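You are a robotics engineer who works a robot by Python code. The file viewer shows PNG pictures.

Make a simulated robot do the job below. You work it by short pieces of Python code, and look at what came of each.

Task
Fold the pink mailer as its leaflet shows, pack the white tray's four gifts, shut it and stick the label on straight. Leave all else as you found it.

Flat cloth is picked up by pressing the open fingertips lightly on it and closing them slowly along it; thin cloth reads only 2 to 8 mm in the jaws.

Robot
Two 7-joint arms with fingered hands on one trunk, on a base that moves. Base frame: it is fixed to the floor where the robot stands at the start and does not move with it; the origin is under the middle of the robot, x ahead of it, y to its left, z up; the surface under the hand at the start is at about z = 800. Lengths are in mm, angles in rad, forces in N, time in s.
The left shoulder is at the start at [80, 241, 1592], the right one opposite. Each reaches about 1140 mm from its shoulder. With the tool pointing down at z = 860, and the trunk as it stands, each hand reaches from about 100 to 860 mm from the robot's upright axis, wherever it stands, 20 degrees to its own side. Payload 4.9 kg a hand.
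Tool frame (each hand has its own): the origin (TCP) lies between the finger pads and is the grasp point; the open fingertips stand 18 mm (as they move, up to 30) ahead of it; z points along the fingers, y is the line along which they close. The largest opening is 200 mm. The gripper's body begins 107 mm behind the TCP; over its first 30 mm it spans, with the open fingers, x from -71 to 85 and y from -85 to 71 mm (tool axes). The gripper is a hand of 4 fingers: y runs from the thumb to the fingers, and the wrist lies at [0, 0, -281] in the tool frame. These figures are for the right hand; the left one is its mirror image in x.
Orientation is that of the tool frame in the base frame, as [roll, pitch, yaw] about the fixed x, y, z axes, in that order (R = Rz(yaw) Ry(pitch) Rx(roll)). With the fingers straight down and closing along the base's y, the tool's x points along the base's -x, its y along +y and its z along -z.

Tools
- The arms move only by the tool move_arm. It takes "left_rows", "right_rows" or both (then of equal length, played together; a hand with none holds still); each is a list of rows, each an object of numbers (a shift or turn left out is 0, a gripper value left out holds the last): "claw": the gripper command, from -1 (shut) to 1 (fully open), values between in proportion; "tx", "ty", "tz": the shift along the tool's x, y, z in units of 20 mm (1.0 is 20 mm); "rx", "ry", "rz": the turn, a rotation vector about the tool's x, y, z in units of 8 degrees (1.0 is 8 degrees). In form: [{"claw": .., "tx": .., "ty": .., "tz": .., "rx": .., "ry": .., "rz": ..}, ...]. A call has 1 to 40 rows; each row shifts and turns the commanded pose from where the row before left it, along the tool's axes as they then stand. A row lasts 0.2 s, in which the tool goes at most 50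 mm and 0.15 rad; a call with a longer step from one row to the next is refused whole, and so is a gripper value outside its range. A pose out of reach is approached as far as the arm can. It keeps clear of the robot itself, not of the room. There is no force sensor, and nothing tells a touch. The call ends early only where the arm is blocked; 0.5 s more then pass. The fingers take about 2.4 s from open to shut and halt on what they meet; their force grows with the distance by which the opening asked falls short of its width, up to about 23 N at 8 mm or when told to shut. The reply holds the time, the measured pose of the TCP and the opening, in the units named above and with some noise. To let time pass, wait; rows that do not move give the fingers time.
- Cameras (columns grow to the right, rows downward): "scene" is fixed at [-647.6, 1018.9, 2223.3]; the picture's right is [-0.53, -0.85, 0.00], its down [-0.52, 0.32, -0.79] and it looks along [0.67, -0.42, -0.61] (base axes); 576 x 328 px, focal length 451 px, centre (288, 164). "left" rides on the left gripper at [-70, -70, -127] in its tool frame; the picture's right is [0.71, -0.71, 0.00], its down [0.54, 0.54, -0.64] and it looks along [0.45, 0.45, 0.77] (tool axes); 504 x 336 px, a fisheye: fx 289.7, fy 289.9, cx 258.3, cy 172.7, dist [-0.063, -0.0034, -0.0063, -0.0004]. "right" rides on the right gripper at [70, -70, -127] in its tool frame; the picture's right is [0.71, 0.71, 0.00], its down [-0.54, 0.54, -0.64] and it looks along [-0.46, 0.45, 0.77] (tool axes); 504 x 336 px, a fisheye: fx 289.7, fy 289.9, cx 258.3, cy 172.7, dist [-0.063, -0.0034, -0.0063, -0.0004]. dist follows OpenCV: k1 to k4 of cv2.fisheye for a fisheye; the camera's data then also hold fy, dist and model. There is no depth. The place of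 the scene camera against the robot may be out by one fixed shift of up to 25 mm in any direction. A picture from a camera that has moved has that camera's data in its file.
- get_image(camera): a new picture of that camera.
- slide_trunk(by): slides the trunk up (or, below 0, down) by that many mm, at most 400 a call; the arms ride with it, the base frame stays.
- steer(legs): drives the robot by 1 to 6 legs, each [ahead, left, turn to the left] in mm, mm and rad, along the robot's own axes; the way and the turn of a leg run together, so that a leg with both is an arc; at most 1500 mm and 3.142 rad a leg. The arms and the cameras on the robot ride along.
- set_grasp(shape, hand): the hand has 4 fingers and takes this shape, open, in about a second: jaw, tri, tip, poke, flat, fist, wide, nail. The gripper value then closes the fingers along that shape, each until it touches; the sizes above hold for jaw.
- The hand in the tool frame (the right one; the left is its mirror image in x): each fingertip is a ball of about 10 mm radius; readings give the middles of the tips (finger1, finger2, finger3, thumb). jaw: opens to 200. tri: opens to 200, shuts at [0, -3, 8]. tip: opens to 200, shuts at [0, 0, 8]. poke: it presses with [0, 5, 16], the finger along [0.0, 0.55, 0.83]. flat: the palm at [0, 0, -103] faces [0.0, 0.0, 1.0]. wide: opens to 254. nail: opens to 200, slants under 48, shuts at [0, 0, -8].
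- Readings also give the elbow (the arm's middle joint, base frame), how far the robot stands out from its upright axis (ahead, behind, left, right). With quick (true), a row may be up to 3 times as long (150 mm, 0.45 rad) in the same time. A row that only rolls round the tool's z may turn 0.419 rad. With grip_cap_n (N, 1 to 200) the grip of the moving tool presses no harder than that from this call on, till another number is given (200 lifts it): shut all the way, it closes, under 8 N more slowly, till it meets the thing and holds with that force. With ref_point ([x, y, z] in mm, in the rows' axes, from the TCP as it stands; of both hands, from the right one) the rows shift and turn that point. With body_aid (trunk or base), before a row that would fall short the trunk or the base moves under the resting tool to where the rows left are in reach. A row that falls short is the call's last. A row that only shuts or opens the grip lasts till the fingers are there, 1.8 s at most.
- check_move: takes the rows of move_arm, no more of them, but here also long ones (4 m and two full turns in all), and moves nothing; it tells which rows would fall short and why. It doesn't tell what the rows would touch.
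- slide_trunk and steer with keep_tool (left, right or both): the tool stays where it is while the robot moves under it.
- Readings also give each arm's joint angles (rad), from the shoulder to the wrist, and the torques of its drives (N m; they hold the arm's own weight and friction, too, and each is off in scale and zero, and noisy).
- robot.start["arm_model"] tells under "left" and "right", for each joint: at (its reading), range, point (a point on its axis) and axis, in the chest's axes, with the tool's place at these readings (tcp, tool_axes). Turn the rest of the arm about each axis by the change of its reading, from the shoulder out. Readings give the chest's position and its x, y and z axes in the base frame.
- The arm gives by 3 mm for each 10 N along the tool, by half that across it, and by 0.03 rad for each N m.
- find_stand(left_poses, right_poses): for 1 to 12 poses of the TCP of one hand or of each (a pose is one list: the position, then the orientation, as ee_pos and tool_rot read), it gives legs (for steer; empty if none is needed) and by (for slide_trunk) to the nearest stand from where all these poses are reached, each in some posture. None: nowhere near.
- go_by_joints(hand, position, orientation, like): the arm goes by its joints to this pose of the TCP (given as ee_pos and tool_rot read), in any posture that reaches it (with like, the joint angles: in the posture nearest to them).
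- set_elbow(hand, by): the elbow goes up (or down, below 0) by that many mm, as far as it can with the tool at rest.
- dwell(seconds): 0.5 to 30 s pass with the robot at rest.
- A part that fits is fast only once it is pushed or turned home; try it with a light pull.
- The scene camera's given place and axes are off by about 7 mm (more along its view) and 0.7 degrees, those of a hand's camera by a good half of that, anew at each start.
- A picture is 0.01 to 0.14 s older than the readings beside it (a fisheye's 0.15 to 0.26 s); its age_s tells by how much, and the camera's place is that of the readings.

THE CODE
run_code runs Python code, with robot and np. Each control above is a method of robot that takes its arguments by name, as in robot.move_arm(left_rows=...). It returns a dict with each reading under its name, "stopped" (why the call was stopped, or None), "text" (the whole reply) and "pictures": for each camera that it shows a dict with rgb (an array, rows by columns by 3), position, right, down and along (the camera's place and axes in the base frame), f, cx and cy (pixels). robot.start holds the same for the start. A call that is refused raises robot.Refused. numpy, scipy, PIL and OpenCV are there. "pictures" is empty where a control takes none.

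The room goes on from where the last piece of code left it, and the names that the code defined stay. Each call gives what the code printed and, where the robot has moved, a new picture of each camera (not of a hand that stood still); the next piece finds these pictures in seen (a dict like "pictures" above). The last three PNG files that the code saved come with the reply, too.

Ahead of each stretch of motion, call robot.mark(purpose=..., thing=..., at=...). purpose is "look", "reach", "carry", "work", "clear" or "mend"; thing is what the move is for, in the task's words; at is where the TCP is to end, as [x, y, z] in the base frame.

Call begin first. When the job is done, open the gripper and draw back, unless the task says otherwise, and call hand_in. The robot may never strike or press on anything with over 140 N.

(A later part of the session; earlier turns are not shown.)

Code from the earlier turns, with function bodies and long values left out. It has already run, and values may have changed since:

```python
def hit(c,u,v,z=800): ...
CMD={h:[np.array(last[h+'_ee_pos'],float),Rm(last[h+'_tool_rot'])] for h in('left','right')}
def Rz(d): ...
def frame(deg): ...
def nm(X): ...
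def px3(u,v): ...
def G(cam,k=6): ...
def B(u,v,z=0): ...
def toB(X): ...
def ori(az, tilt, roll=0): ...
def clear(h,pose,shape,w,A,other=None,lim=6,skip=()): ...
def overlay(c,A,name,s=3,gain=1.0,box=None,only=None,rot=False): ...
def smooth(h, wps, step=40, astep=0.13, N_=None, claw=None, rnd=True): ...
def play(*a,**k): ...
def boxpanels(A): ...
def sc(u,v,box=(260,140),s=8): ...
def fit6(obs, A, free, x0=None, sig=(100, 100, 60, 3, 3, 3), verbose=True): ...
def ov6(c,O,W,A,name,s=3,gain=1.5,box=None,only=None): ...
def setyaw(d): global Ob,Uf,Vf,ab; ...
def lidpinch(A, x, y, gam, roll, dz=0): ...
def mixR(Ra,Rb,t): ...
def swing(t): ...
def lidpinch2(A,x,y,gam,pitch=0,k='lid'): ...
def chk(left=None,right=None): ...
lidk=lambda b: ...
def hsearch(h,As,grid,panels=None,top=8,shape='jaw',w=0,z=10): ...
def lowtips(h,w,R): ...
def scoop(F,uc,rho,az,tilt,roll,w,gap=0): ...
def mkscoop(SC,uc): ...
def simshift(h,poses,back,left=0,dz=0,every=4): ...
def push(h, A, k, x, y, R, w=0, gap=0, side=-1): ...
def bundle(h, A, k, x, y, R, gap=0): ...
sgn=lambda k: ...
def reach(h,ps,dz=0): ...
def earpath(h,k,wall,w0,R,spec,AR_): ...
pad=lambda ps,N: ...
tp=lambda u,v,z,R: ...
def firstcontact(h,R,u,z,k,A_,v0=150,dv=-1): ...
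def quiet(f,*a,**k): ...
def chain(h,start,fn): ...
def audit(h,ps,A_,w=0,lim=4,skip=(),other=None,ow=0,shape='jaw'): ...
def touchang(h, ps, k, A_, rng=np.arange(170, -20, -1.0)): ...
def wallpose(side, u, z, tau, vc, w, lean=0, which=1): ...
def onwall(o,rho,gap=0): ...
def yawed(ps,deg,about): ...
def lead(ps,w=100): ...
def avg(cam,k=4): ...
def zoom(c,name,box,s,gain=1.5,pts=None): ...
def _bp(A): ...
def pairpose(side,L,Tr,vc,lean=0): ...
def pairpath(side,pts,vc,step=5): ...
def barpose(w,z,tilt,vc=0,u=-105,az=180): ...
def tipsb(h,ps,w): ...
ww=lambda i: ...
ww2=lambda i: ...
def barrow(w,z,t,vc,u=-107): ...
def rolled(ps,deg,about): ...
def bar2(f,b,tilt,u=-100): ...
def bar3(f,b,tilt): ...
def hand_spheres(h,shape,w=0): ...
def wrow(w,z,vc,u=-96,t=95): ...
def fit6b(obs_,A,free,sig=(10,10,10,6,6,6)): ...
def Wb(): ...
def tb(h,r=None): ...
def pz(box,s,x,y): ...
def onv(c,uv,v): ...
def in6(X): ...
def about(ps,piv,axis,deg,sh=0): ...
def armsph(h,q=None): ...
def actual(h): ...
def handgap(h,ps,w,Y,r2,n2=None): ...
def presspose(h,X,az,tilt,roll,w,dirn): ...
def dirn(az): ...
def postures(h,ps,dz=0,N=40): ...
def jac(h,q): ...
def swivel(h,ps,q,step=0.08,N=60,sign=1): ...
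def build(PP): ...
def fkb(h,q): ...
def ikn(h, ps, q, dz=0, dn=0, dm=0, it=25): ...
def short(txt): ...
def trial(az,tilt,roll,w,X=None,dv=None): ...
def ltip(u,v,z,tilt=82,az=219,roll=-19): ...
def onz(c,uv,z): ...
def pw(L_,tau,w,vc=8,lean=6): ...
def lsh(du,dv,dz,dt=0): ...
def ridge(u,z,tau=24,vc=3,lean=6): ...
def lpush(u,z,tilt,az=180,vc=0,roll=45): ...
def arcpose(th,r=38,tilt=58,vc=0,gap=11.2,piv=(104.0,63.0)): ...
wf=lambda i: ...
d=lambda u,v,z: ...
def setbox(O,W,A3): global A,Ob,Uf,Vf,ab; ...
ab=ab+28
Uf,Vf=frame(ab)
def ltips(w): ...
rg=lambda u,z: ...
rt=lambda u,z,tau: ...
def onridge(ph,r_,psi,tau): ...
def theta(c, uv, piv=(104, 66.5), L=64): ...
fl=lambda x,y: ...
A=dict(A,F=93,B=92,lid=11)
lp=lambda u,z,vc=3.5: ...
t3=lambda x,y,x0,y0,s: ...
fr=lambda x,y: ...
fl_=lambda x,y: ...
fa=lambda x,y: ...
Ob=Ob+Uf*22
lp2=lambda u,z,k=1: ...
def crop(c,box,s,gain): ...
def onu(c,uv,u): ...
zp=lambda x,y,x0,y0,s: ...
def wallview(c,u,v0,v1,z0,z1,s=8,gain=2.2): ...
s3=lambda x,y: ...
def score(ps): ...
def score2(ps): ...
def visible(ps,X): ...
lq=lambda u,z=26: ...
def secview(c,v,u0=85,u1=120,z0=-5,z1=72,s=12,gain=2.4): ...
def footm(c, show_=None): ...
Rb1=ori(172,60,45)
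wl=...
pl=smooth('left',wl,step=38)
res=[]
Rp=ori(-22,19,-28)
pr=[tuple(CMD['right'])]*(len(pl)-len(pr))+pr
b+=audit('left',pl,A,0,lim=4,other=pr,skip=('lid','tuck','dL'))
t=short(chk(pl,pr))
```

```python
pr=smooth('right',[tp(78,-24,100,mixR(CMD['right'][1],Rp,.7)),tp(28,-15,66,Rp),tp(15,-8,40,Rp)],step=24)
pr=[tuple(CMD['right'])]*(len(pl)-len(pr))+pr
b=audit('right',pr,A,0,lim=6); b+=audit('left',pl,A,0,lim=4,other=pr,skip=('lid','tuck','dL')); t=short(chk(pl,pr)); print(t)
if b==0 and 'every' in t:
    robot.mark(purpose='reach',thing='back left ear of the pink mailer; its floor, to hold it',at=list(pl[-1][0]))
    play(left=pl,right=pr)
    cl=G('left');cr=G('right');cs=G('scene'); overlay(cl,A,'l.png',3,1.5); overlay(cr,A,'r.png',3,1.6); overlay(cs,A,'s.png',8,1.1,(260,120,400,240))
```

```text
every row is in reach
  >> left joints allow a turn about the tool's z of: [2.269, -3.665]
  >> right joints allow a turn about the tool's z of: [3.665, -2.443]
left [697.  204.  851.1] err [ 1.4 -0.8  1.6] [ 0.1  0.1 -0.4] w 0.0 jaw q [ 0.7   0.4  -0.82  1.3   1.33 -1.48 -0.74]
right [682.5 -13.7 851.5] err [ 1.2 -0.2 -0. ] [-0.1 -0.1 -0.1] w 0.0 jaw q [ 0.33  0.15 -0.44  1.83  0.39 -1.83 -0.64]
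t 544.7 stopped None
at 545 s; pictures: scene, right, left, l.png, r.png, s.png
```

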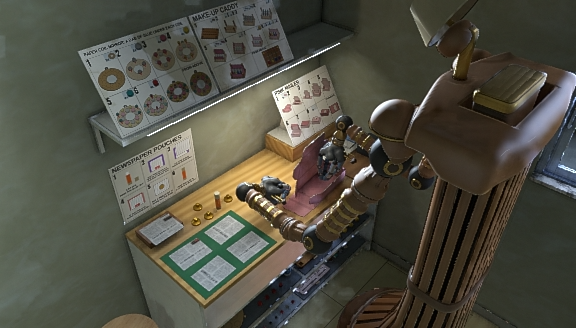

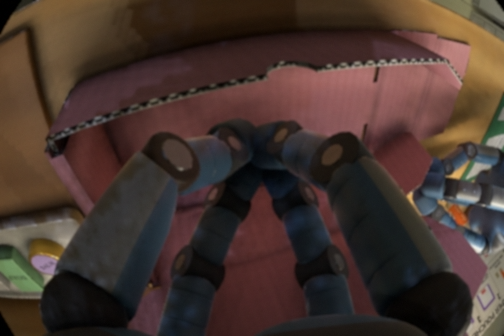

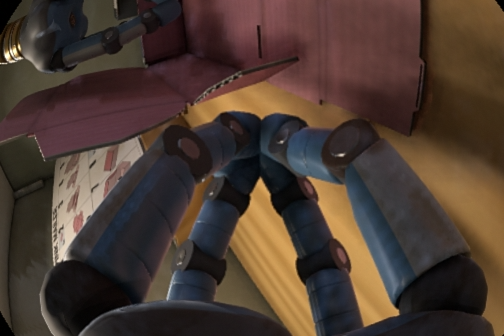

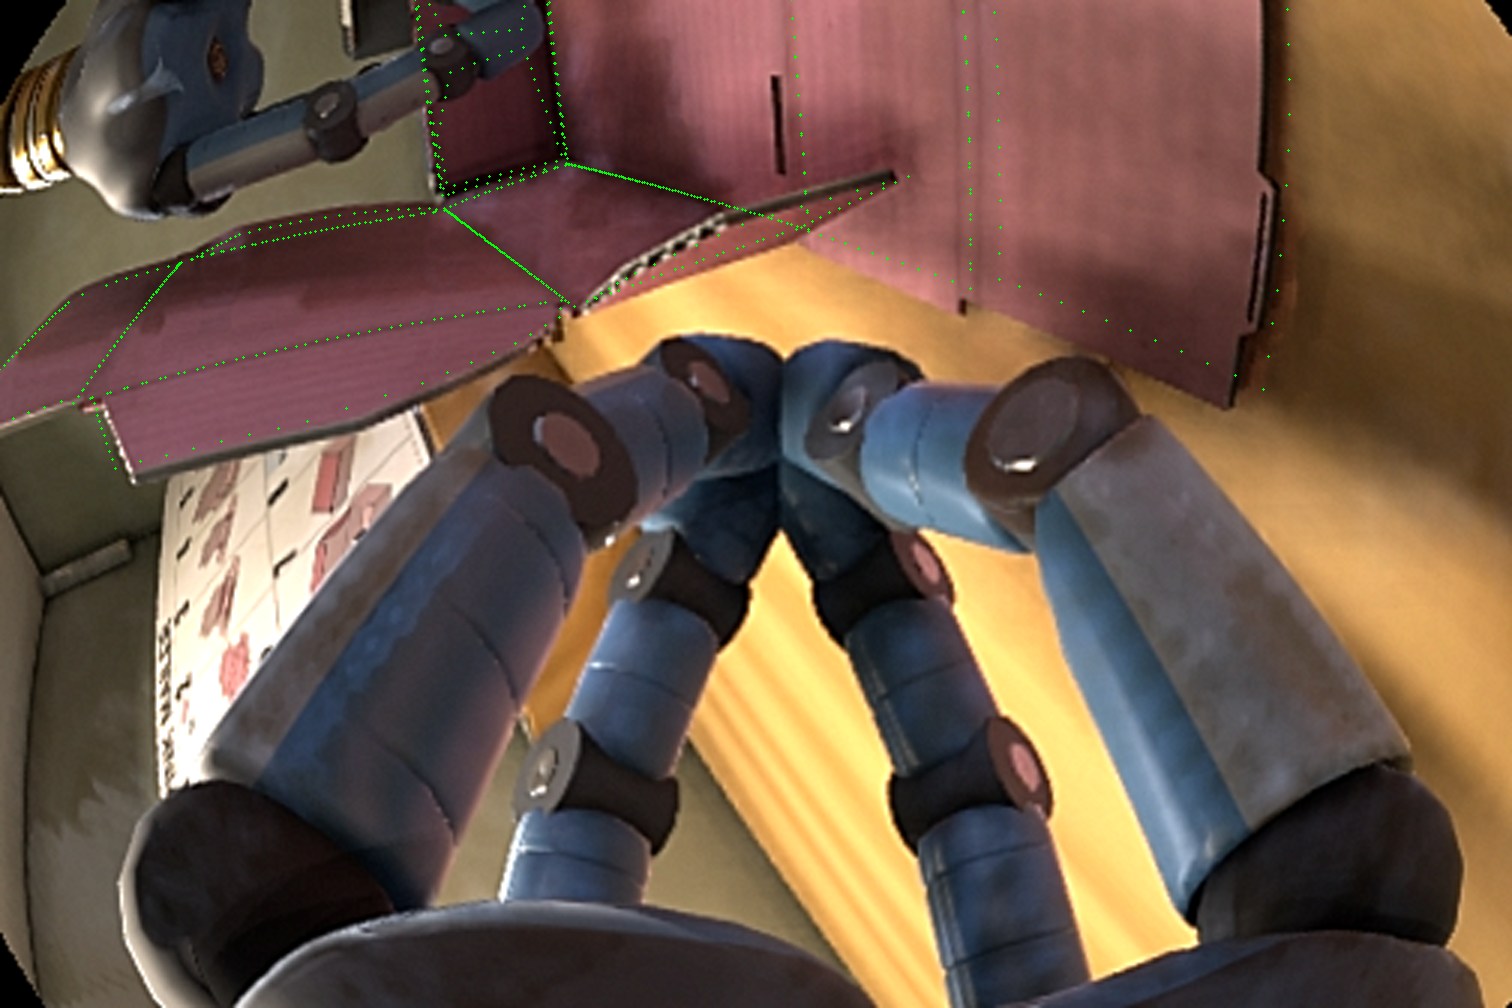

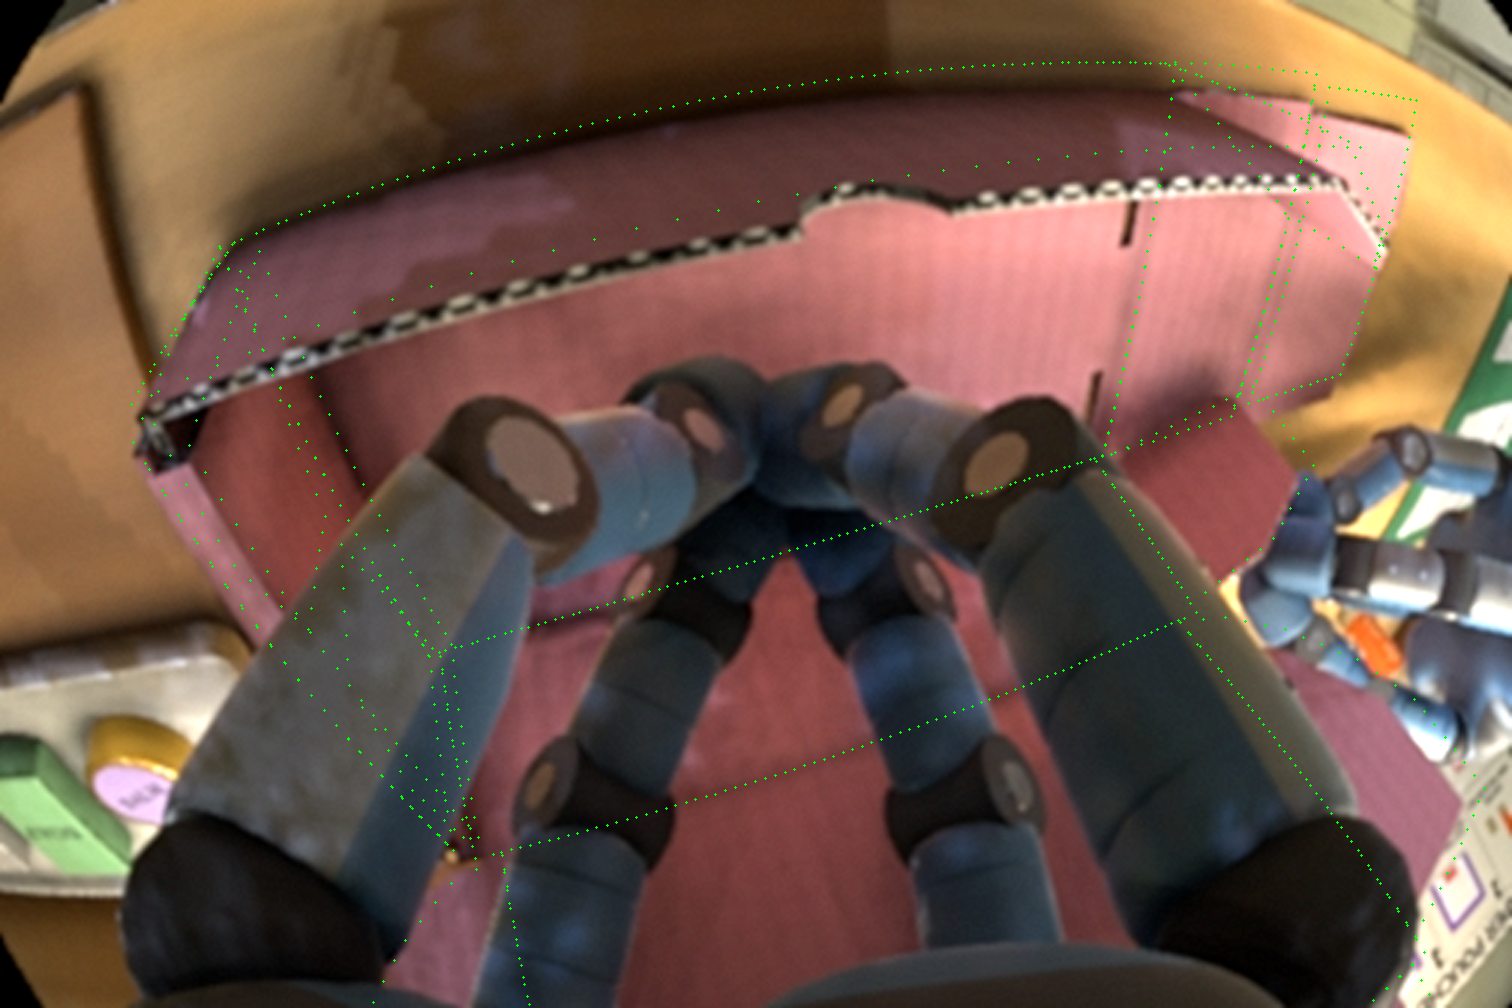

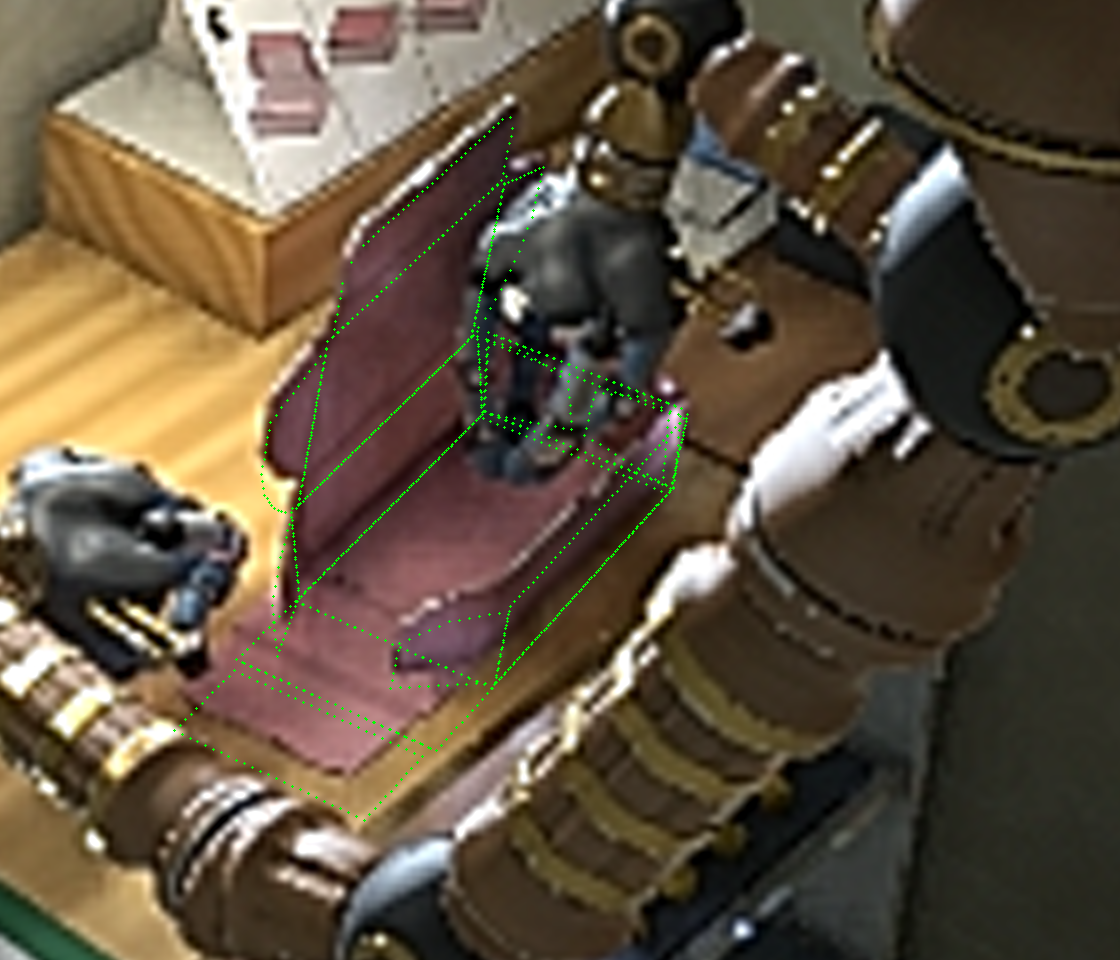

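```python
obs=[(cl,('base',-102.4,21.5),(775,77)),(cl,('base',-102.4,49),(781,173)),(cl,('oL',68,62.5),(962,313)),(cl,('base',-240,62),(1228,408)),
(cl,('eBL',7.6*sgn('eBL'),64),(895,177)),(cl,('B',-106,63.5),(578,313)),(cl,('lid',-98.5,130),(100,400)),
(cr,('base',-102.4,-21.5),(1126,245)),(cr,('base',-102.4,21.5),(1098,374)),(cr,('oL',-68,62.5),(1312,103)),(cr,('base',-240,-62),(1410,135)),(cr,('F',106,63.5),(1340,183)),(cr,('F',-106,63.5),(145,415)),(cr,('base',109.5,-68),(228,255))]
print(boxpanels(A)['eBL'][1],sgn('eBL'),sgn('eFL'))
O,W,A3=fit6b(obs,A,['F','B','lid','eBL'],sig=(20,20,2,0.5,0.5,10)); setbox(O,W,A3)
for uv in[(-240,-63),(-110,-68),(110,-68),(110,68)]: print(uv,nm(B(*uv,0)).round())
for x,y in[(1100,8),(1350,68),(1500,148),(300,2),(100,52)]: print('edge',nm(hit(cr,*px3(x,y),800.5)).round())
for x,y in[(88,88),(150,380)]: print('board',nm(hit(cr,*px3(x,y),817)).round())
overlay(cr,A,'r.png',3,1.6)
```

```text
[[ 1.5  0. ]
 [ 7.6 64. ]
 [44.  63. ]
 [57.  35. ]
 [60.   0. ]] 1.0 -1.0
d [ 3.1  4.7 -2.4 -0.8  0.9 -1.2] {'F': 84.7, 'B': 87.4, 'lid': 11.7, 'eBL': 28.1} rms 1.36 [1.3, 1.6, 1.8, 2.1, -0.8, 1.2, -0.6, 1.9, -0.4, 0.1, -0.6, 0.5, -3.0, 0.6, -1.0, -1.1, -0.8, -2.6, -0.0, -1.3, 0.5, -2.0, 1.4, 0.2, -1.4, 0.7, -1.7, -0.6]
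box [ 666.  -172.7  803. ] 22.9
(-240, -63) [571.  56. 803.]
(-110, -68) [584. -73. 803.]
(110, -68) [ 614. -291.  803.]
(110, 68) [ 748. -272.  803.]
edge [567. -99. 800.]
edge [560.  11. 800.]
edge [559. 165. 800.]
edge [ 565. -267.  800.]
edge [ 561. -311.  800.]
board [ 566. -307.  817.]
board [ 630. -308.  817.]
at 545 s; pictures: r.png
```

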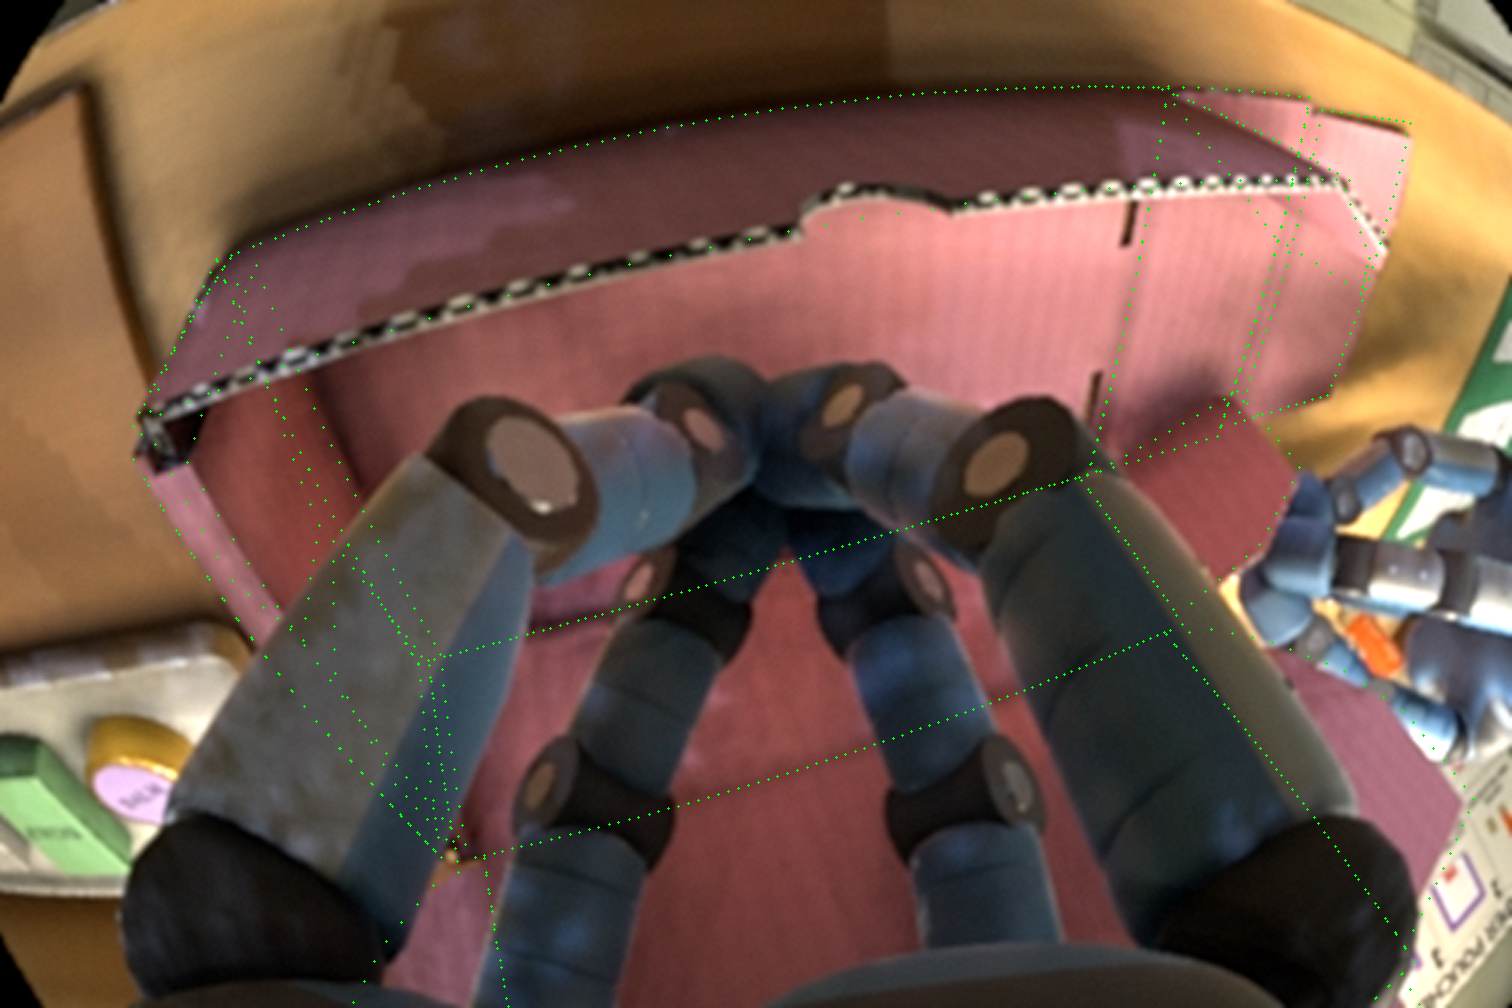

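```python
Rb1=CMD['left'][1]
ps,inf=bundle('left',A,'eBL',32,44,Rb1); print(toB(ps[0]+ps[1]@[0,0,9]).round(1),inf)
c0=toB(ps[0]+ps[1]@[0,0,9]); piv=B(90,10,0)
pl=smooth('left',[(ps[0]+6*Vf,Rb1)],step=14)
pl+=[about(ps,piv,[0,0,1],a) for a in (1,3.2,5.5,7.8,9.5)]
q=tuple(CMD['right']); pr=[q]*(len(pl)-5)+[(q[0]-Vf*x,q[1]) for x in(1,3,5,7,8)]
print(audit('left',pl[:-5],A,0,lim=4),short(chk(pl,pr)))
robot.mark(purpose='work',thing='pink mailer, turned so its left wall overhangs the bench',at=list(pl[-1][0]))
play(left=pl,right=pr)
Ob0,ab0=Ob.copy(),ab
Ob=piv+Rz(9.5)@(Ob-piv); ab+=9.5; Uf,Vf=frame(ab)
cl=G('left');cr=G('right');cs=G('scene'); overlay(cl,A,'l.png',3,1.5); overlay(cr,A,'r.png',3,1.6); overlay(cs,A,'s.png',8,1.1,(260,120,400,240))
```

```text
[-155.2   67.6   32. ] ('f1d', [47.0, 53.0], np.float64(21.0))
0 every row is in reach
  >> left joints allow a turn about the tool's z of: [2.269, -3.665]
  >> right joints allow a turn about the tool's z of: [3.665, -2.443]
left [646.3 170.3 843. ] err [ 0.2 -1.1  3.5] [ 0.2  0.1 -0.3] w 0.0 jaw q [ 0.85  0.1  -0.8   1.58  1.11 -1.49 -0.65]
right [674.  -16.2 850.5] err [ 0.   0.4 -1. ] [-0.1 -0.2 -0.1] w 0.0 jaw q [ 0.34  0.13 -0.44  1.85  0.38 -1.84 -0.64]
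t 547.1 stopped None
at 547 s; pictures: scene, right, left, l.png, r.png, s.png
```

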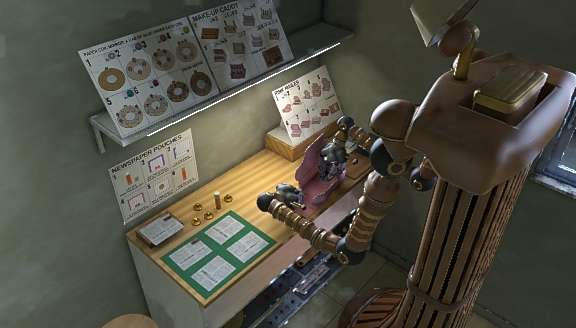

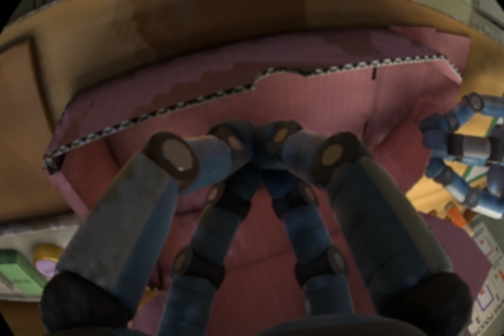

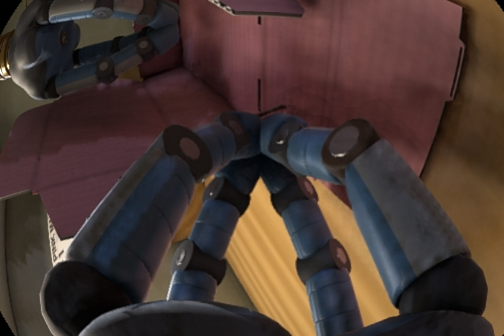

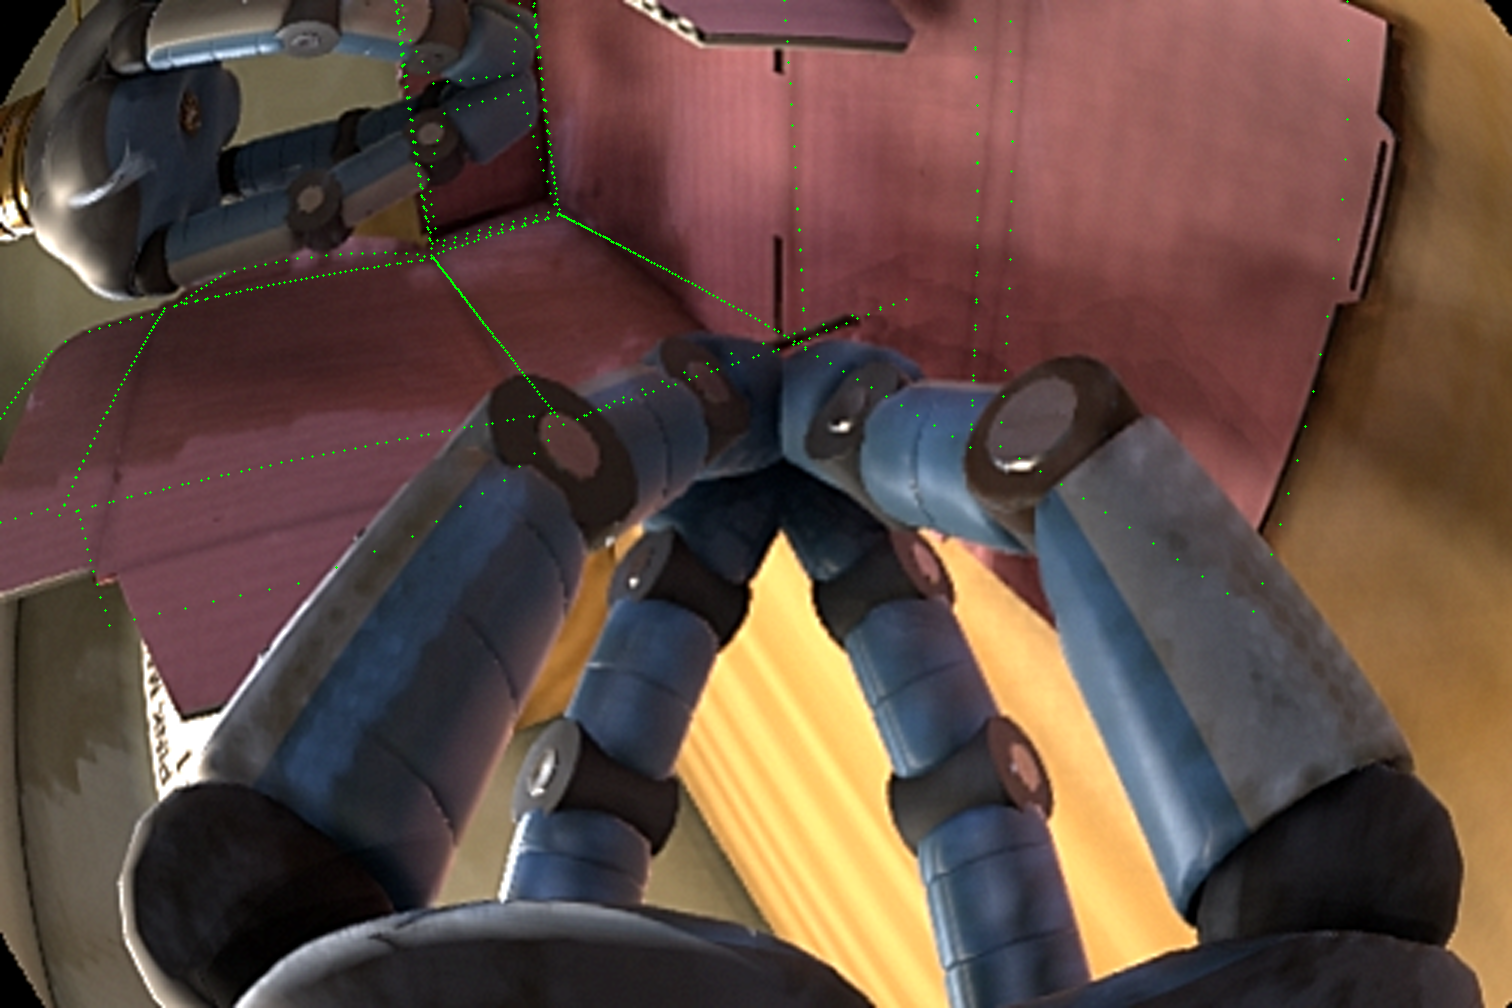

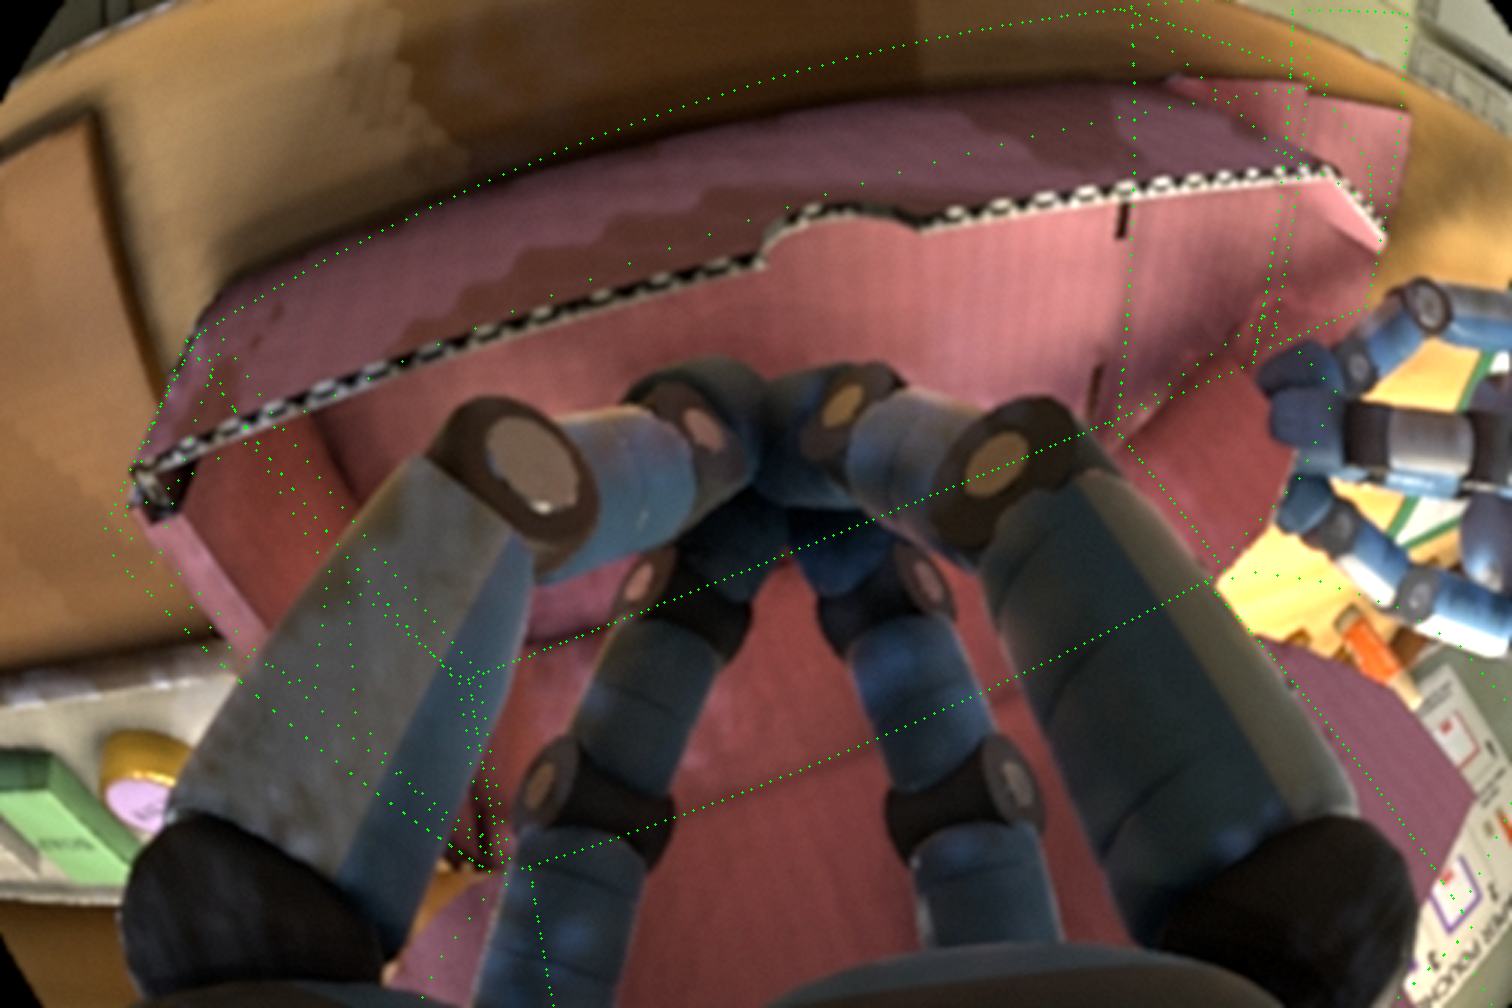

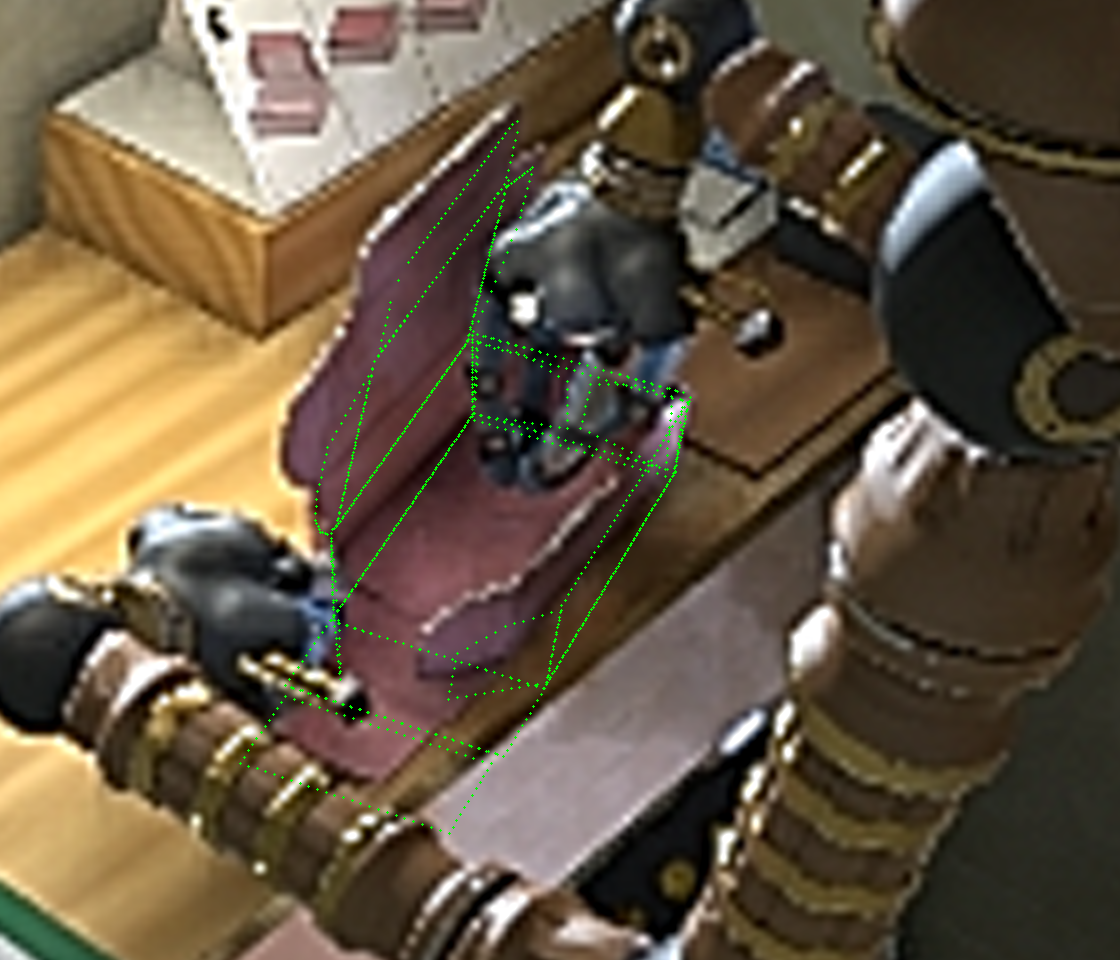

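```python
Ob=piv+Rz(-6.5)@(Ob-piv); ab-=6.5; Uf,Vf=frame(ab); A['eBL']=45
obs=[(cl,('base',-102.4,21.5),(778,236)),(cl,('base',-102.4,-21.5),(778,72)),(cl,('base',-240,-62),(1388,20)),(cl,('eBL',7.6,64),(855,320)),(cl,('eFL',-7.6,64),(908,45)),(cl,('eFL',-44,63),(705,40)),(cl,('lid',-98.5,130),(102,578)),
(cr,('base',-102.4,-21.5),(1120,238)),(cr,('base',-102.4,21.5),(1099,366)),(cr,('oL',-68,62.5),(1308,86)),(cr,('base',-240,-62),(1410,112)),(cr,('F',106,63.5),(1332,170)),(cr,('F',-106,63.5),(140,470)),(cr,('base',109.5,-68),(215,300))]
O,W,A3=fit6b(obs,A,['F','lid','eBL','eFL'],sig=(20,20,2,0.5,0.5,10)); setbox(O,W,A3)
for uv in[(-240,-63),(-110,-68),(110,-68),(110,68)]: print(uv,nm(B(*uv,0)).round())
print(tb('left'),tb('right'))
overlay(cl,A,'l.png',3,1.6)
```

```text
d [-0.3 -2.3 -1.2  0.1  0.6 -0.3] {'F': 84.8, 'lid': 9.7, 'eBL': 47.1, 'eFL': 28.5} rms 0.7 [0.7, 1.3, 0.6, 1.3, -1.0, 0.0, 0.1, -0.0, -0.2, 0.5, 0.2, -0.5, -0.7, 0.3, -0.2, 0.1, 0.0, -0.4, -0.5, -0.7, -0.1, -0.9, 1.6, 0.7, -1.2, 0.4, -0.5, -0.9]
box [ 659.1 -174.2  803. ] 25.6
(-240, -63) [553.  50. 803.]
(-110, -68) [572. -78. 803.]
(110, -68) [ 612. -295.  803.]
(110, 68) [ 746. -270.  803.]
[[-154.6   33.5   40.6]
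 [-155.2   46.9   40.8]
 [-161.2   46.9   29.8]
 [-163.2   33.5   29.2]] [[  6.2 -18.8  42.1]
 [  1.2  -6.4  42.1]
 [ 15.   -8.1  38.3]
 [ 16.7 -22.6  35.2]]
at 547 s; pictures: l.png
```

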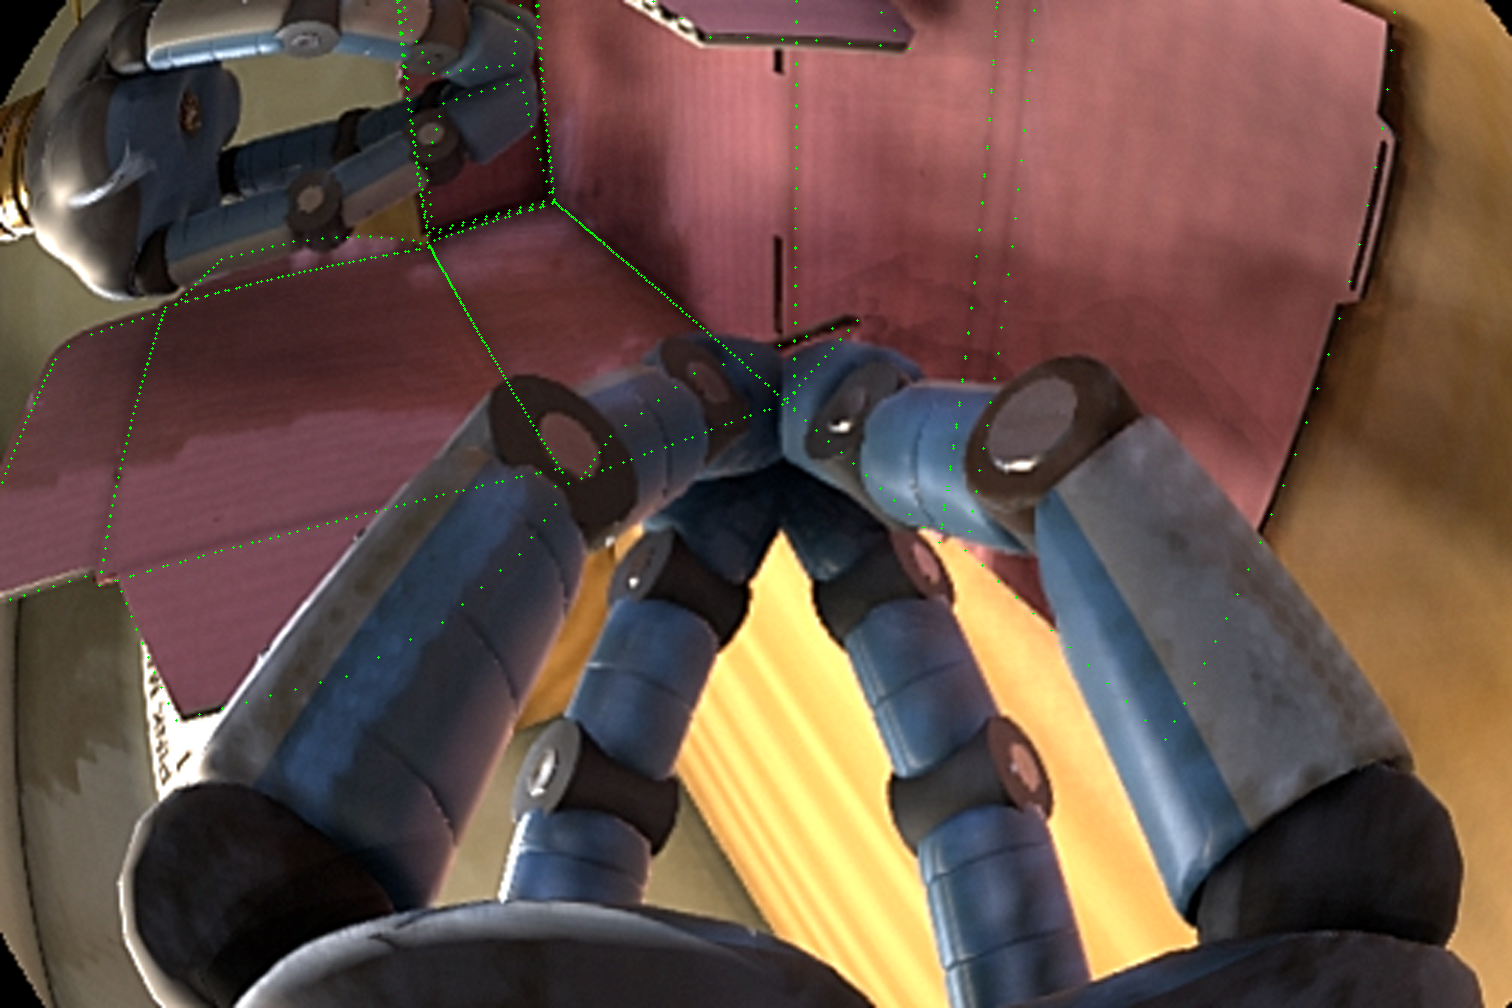

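```python
Rp=CMD['right'][1]
for v in range(-14,-40,-2):
    c=clear('right',tp(-22,v,40,Rp),'jaw',0,A,lim=0.5)
    if c: print(v,c); break
v0=v
pr=smooth('right',[tp(-18,v0+4,40,Rp)],step=16)+[tp(-22,v0-x,40,Rp) for x in(2,9,17,25,31,34)]
pr+=[tp(-12,v0-29,38,Rp),tp(2,v0-22,34,Rp),tp(10,-38,28,Rp)]
print(short(chk(None,pr)))
robot.mark(purpose='work',thing='pink mailer, drawn forward so its left wall overhangs the bench',at=list(pr[-1][0]))
play(right=pr)
Ob=Ob-33*Vf; A['eBL']=33
cl=G('left');cr=G('right'); overlay(cl,A,'l.png',3,1.5); overlay(cr,A,'r.png',3,1.6)
```

```text
-32 [('F', 'thm', 0)]
every row is in reach
  >> right joints allow a turn about the tool's z of: [3.665, -2.269]
left [646.7 170.2 842.6] err [ 0.6 -1.2  3.1] [ 0.2  0.1 -0.3] w 0.0 jaw q [ 0.85  0.1  -0.8   1.58  1.11 -1.49 -0.65]
right [651.8 -24.  839.7] err [-0.   2.   0.2] [-0.1  0.1  0.1] w 0.0 jaw q [ 0.34  0.07 -0.41  1.89  0.36 -1.83 -0.68]
t 549.9 stopped None
at 550 s; pictures: scene, right, l.png, r.png
```

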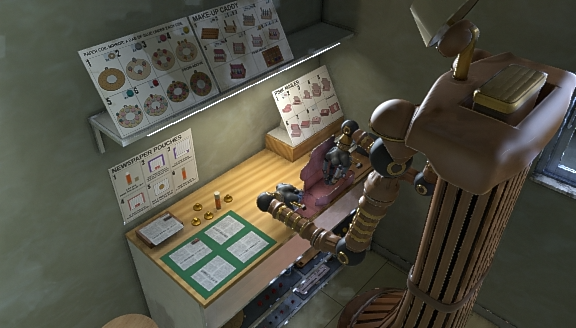

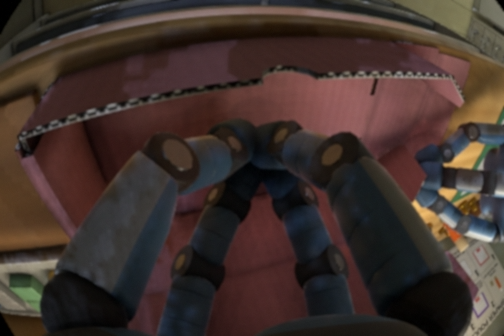

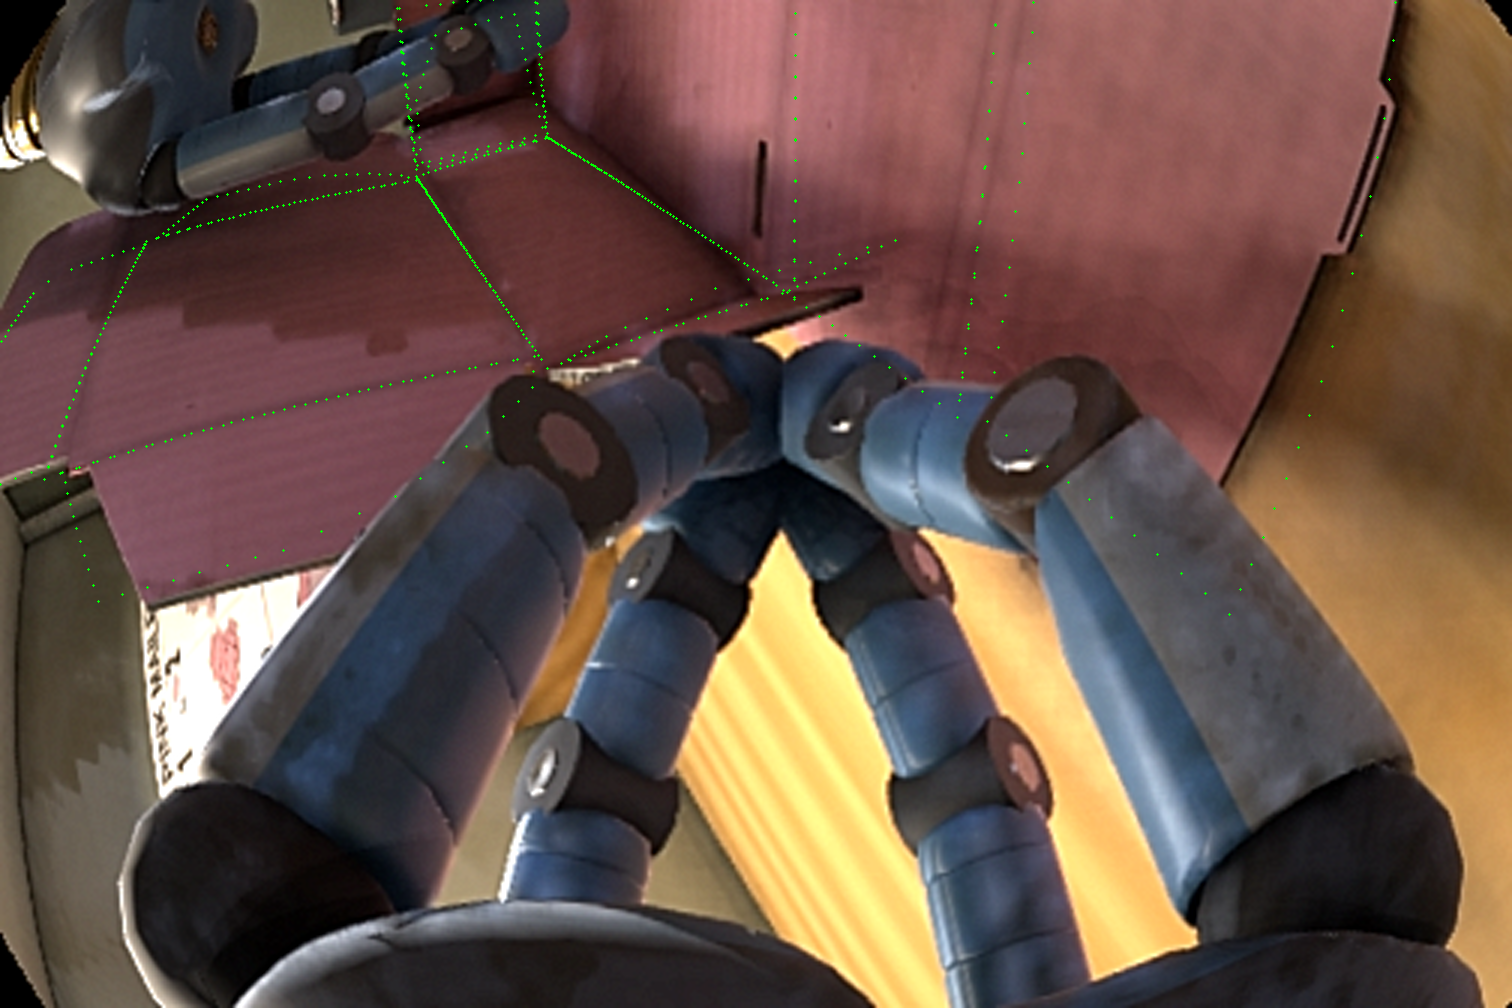

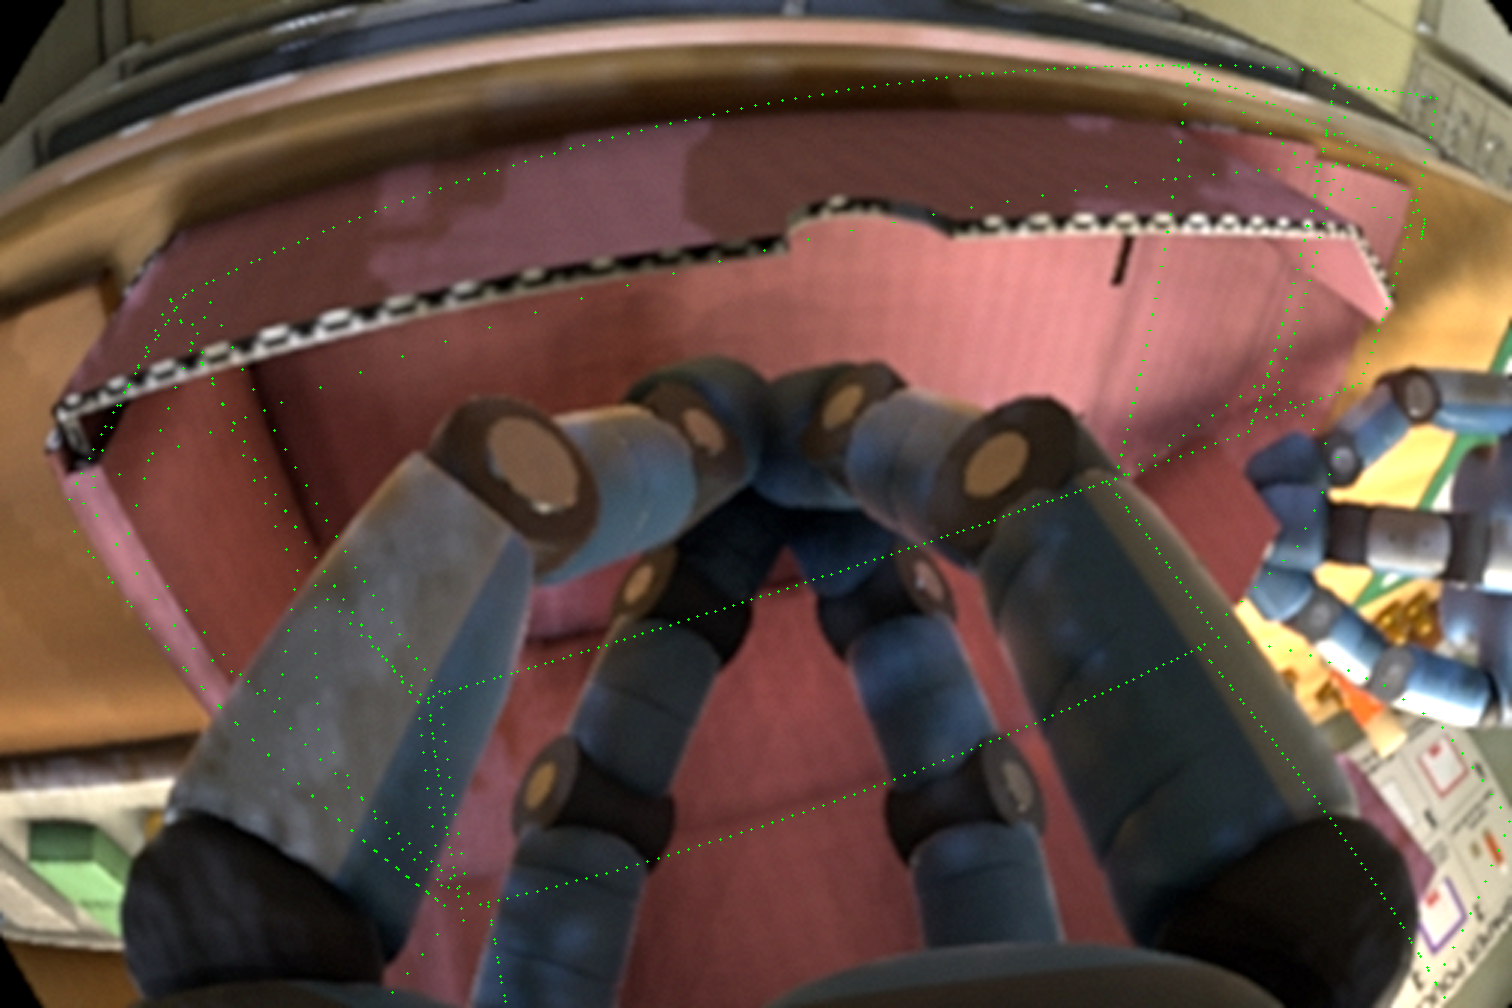

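```python
ab-=9; Uf,Vf=frame(ab)
obs=[(cl,('base',-102.4,21.5),(763,141)),(cl,('base',-102.4,49),(758,235)),(cl,('eBL',7.6,64),(858,293)),(cl,('lid',-98.5,130),(75,470)),(cl,('base',-240,49),(1322,256)),(cl,('base',-240,21.5),(1382,80)),
(cr,('base',-102.4,-21.5),(1116,284)),(cr,('oL',-68,62.5),(1315,146)),(cr,('base',-240,-62),(1408,187)),(cr,('F',106,63.5),(1355,230)),(cr,('F',-106,63.5),(62,412)),(cr,('base',109.5,-68),(180,235))]
O,W,A3=fit6b(obs,A,['F','lid','eBL'],sig=(30,30,2,0.5,0.5,15)); setbox(O,W,A3)
for uv in[(-240,-63),(-110,-68),(110,-68),(110,68)]: print(uv,nm(B(*uv,0)).round())
print(tb('left'),tb('right'))
for x,y in[(800,42),(1200,92),(1450,175),(300,100),(30,205)]: print('edge',nm(hit(cr,*px3(x,y),800.5)).round())
for x,y in[(105,272),(0,318)]: print('board',nm(hit(cr,*px3(x,y),817)).round())
cs=G('scene'); overlay(cr,A,'r.png',3,1.6); overlay(cs,A,'s.png',8,1.1,(260,120,400,250))
```

```text
d [  5.8   3.1 -10.   -2.3   6.2  12.2] {'F': 84.0, 'lid': 5.5, 'eBL': 17.9} rms 14.4 [0.3, -10.3, 3.2, -8.1, 2.0, -0.4, 1.8, -0.7, -17.2, 31.2, -17.6, 25.9, 3.2, -13.6, 8.4, -22.7, 19.1, -29.9, 0.2, -11.5, 0.7, 12.4, -0.9, 14.4]
box [ 629.8 -185.9  803. ] 28.9
(-240, -63) [511.  32. 803.]
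(-110, -68) [538. -95. 803.]
(110, -68) [ 590. -309.  803.]
(110, 68) [ 722. -276.  803.]
[[-156.5   73.7   40.2]
 [-156.4   87.2   40.4]
 [-162.4   87.5   29.4]
 [-165.1   74.3   28.8]] [[ -3.2 -11.2  31.4]
 [ -7.5   1.4  31.3]
 [  6.2  -1.   27.5]
 [  7.1 -15.6  24.5]]
edge [ 547. -179.  800.]
edge [547. -76. 800.]
edge [547.  82. 800.]
edge [ 549. -268.  800.]
edge [ 551. -330.  800.]
board [ 565. -306.  817.]
board [ 566. -335.  817.]
at 550 s; pictures: r.png, s.png
```

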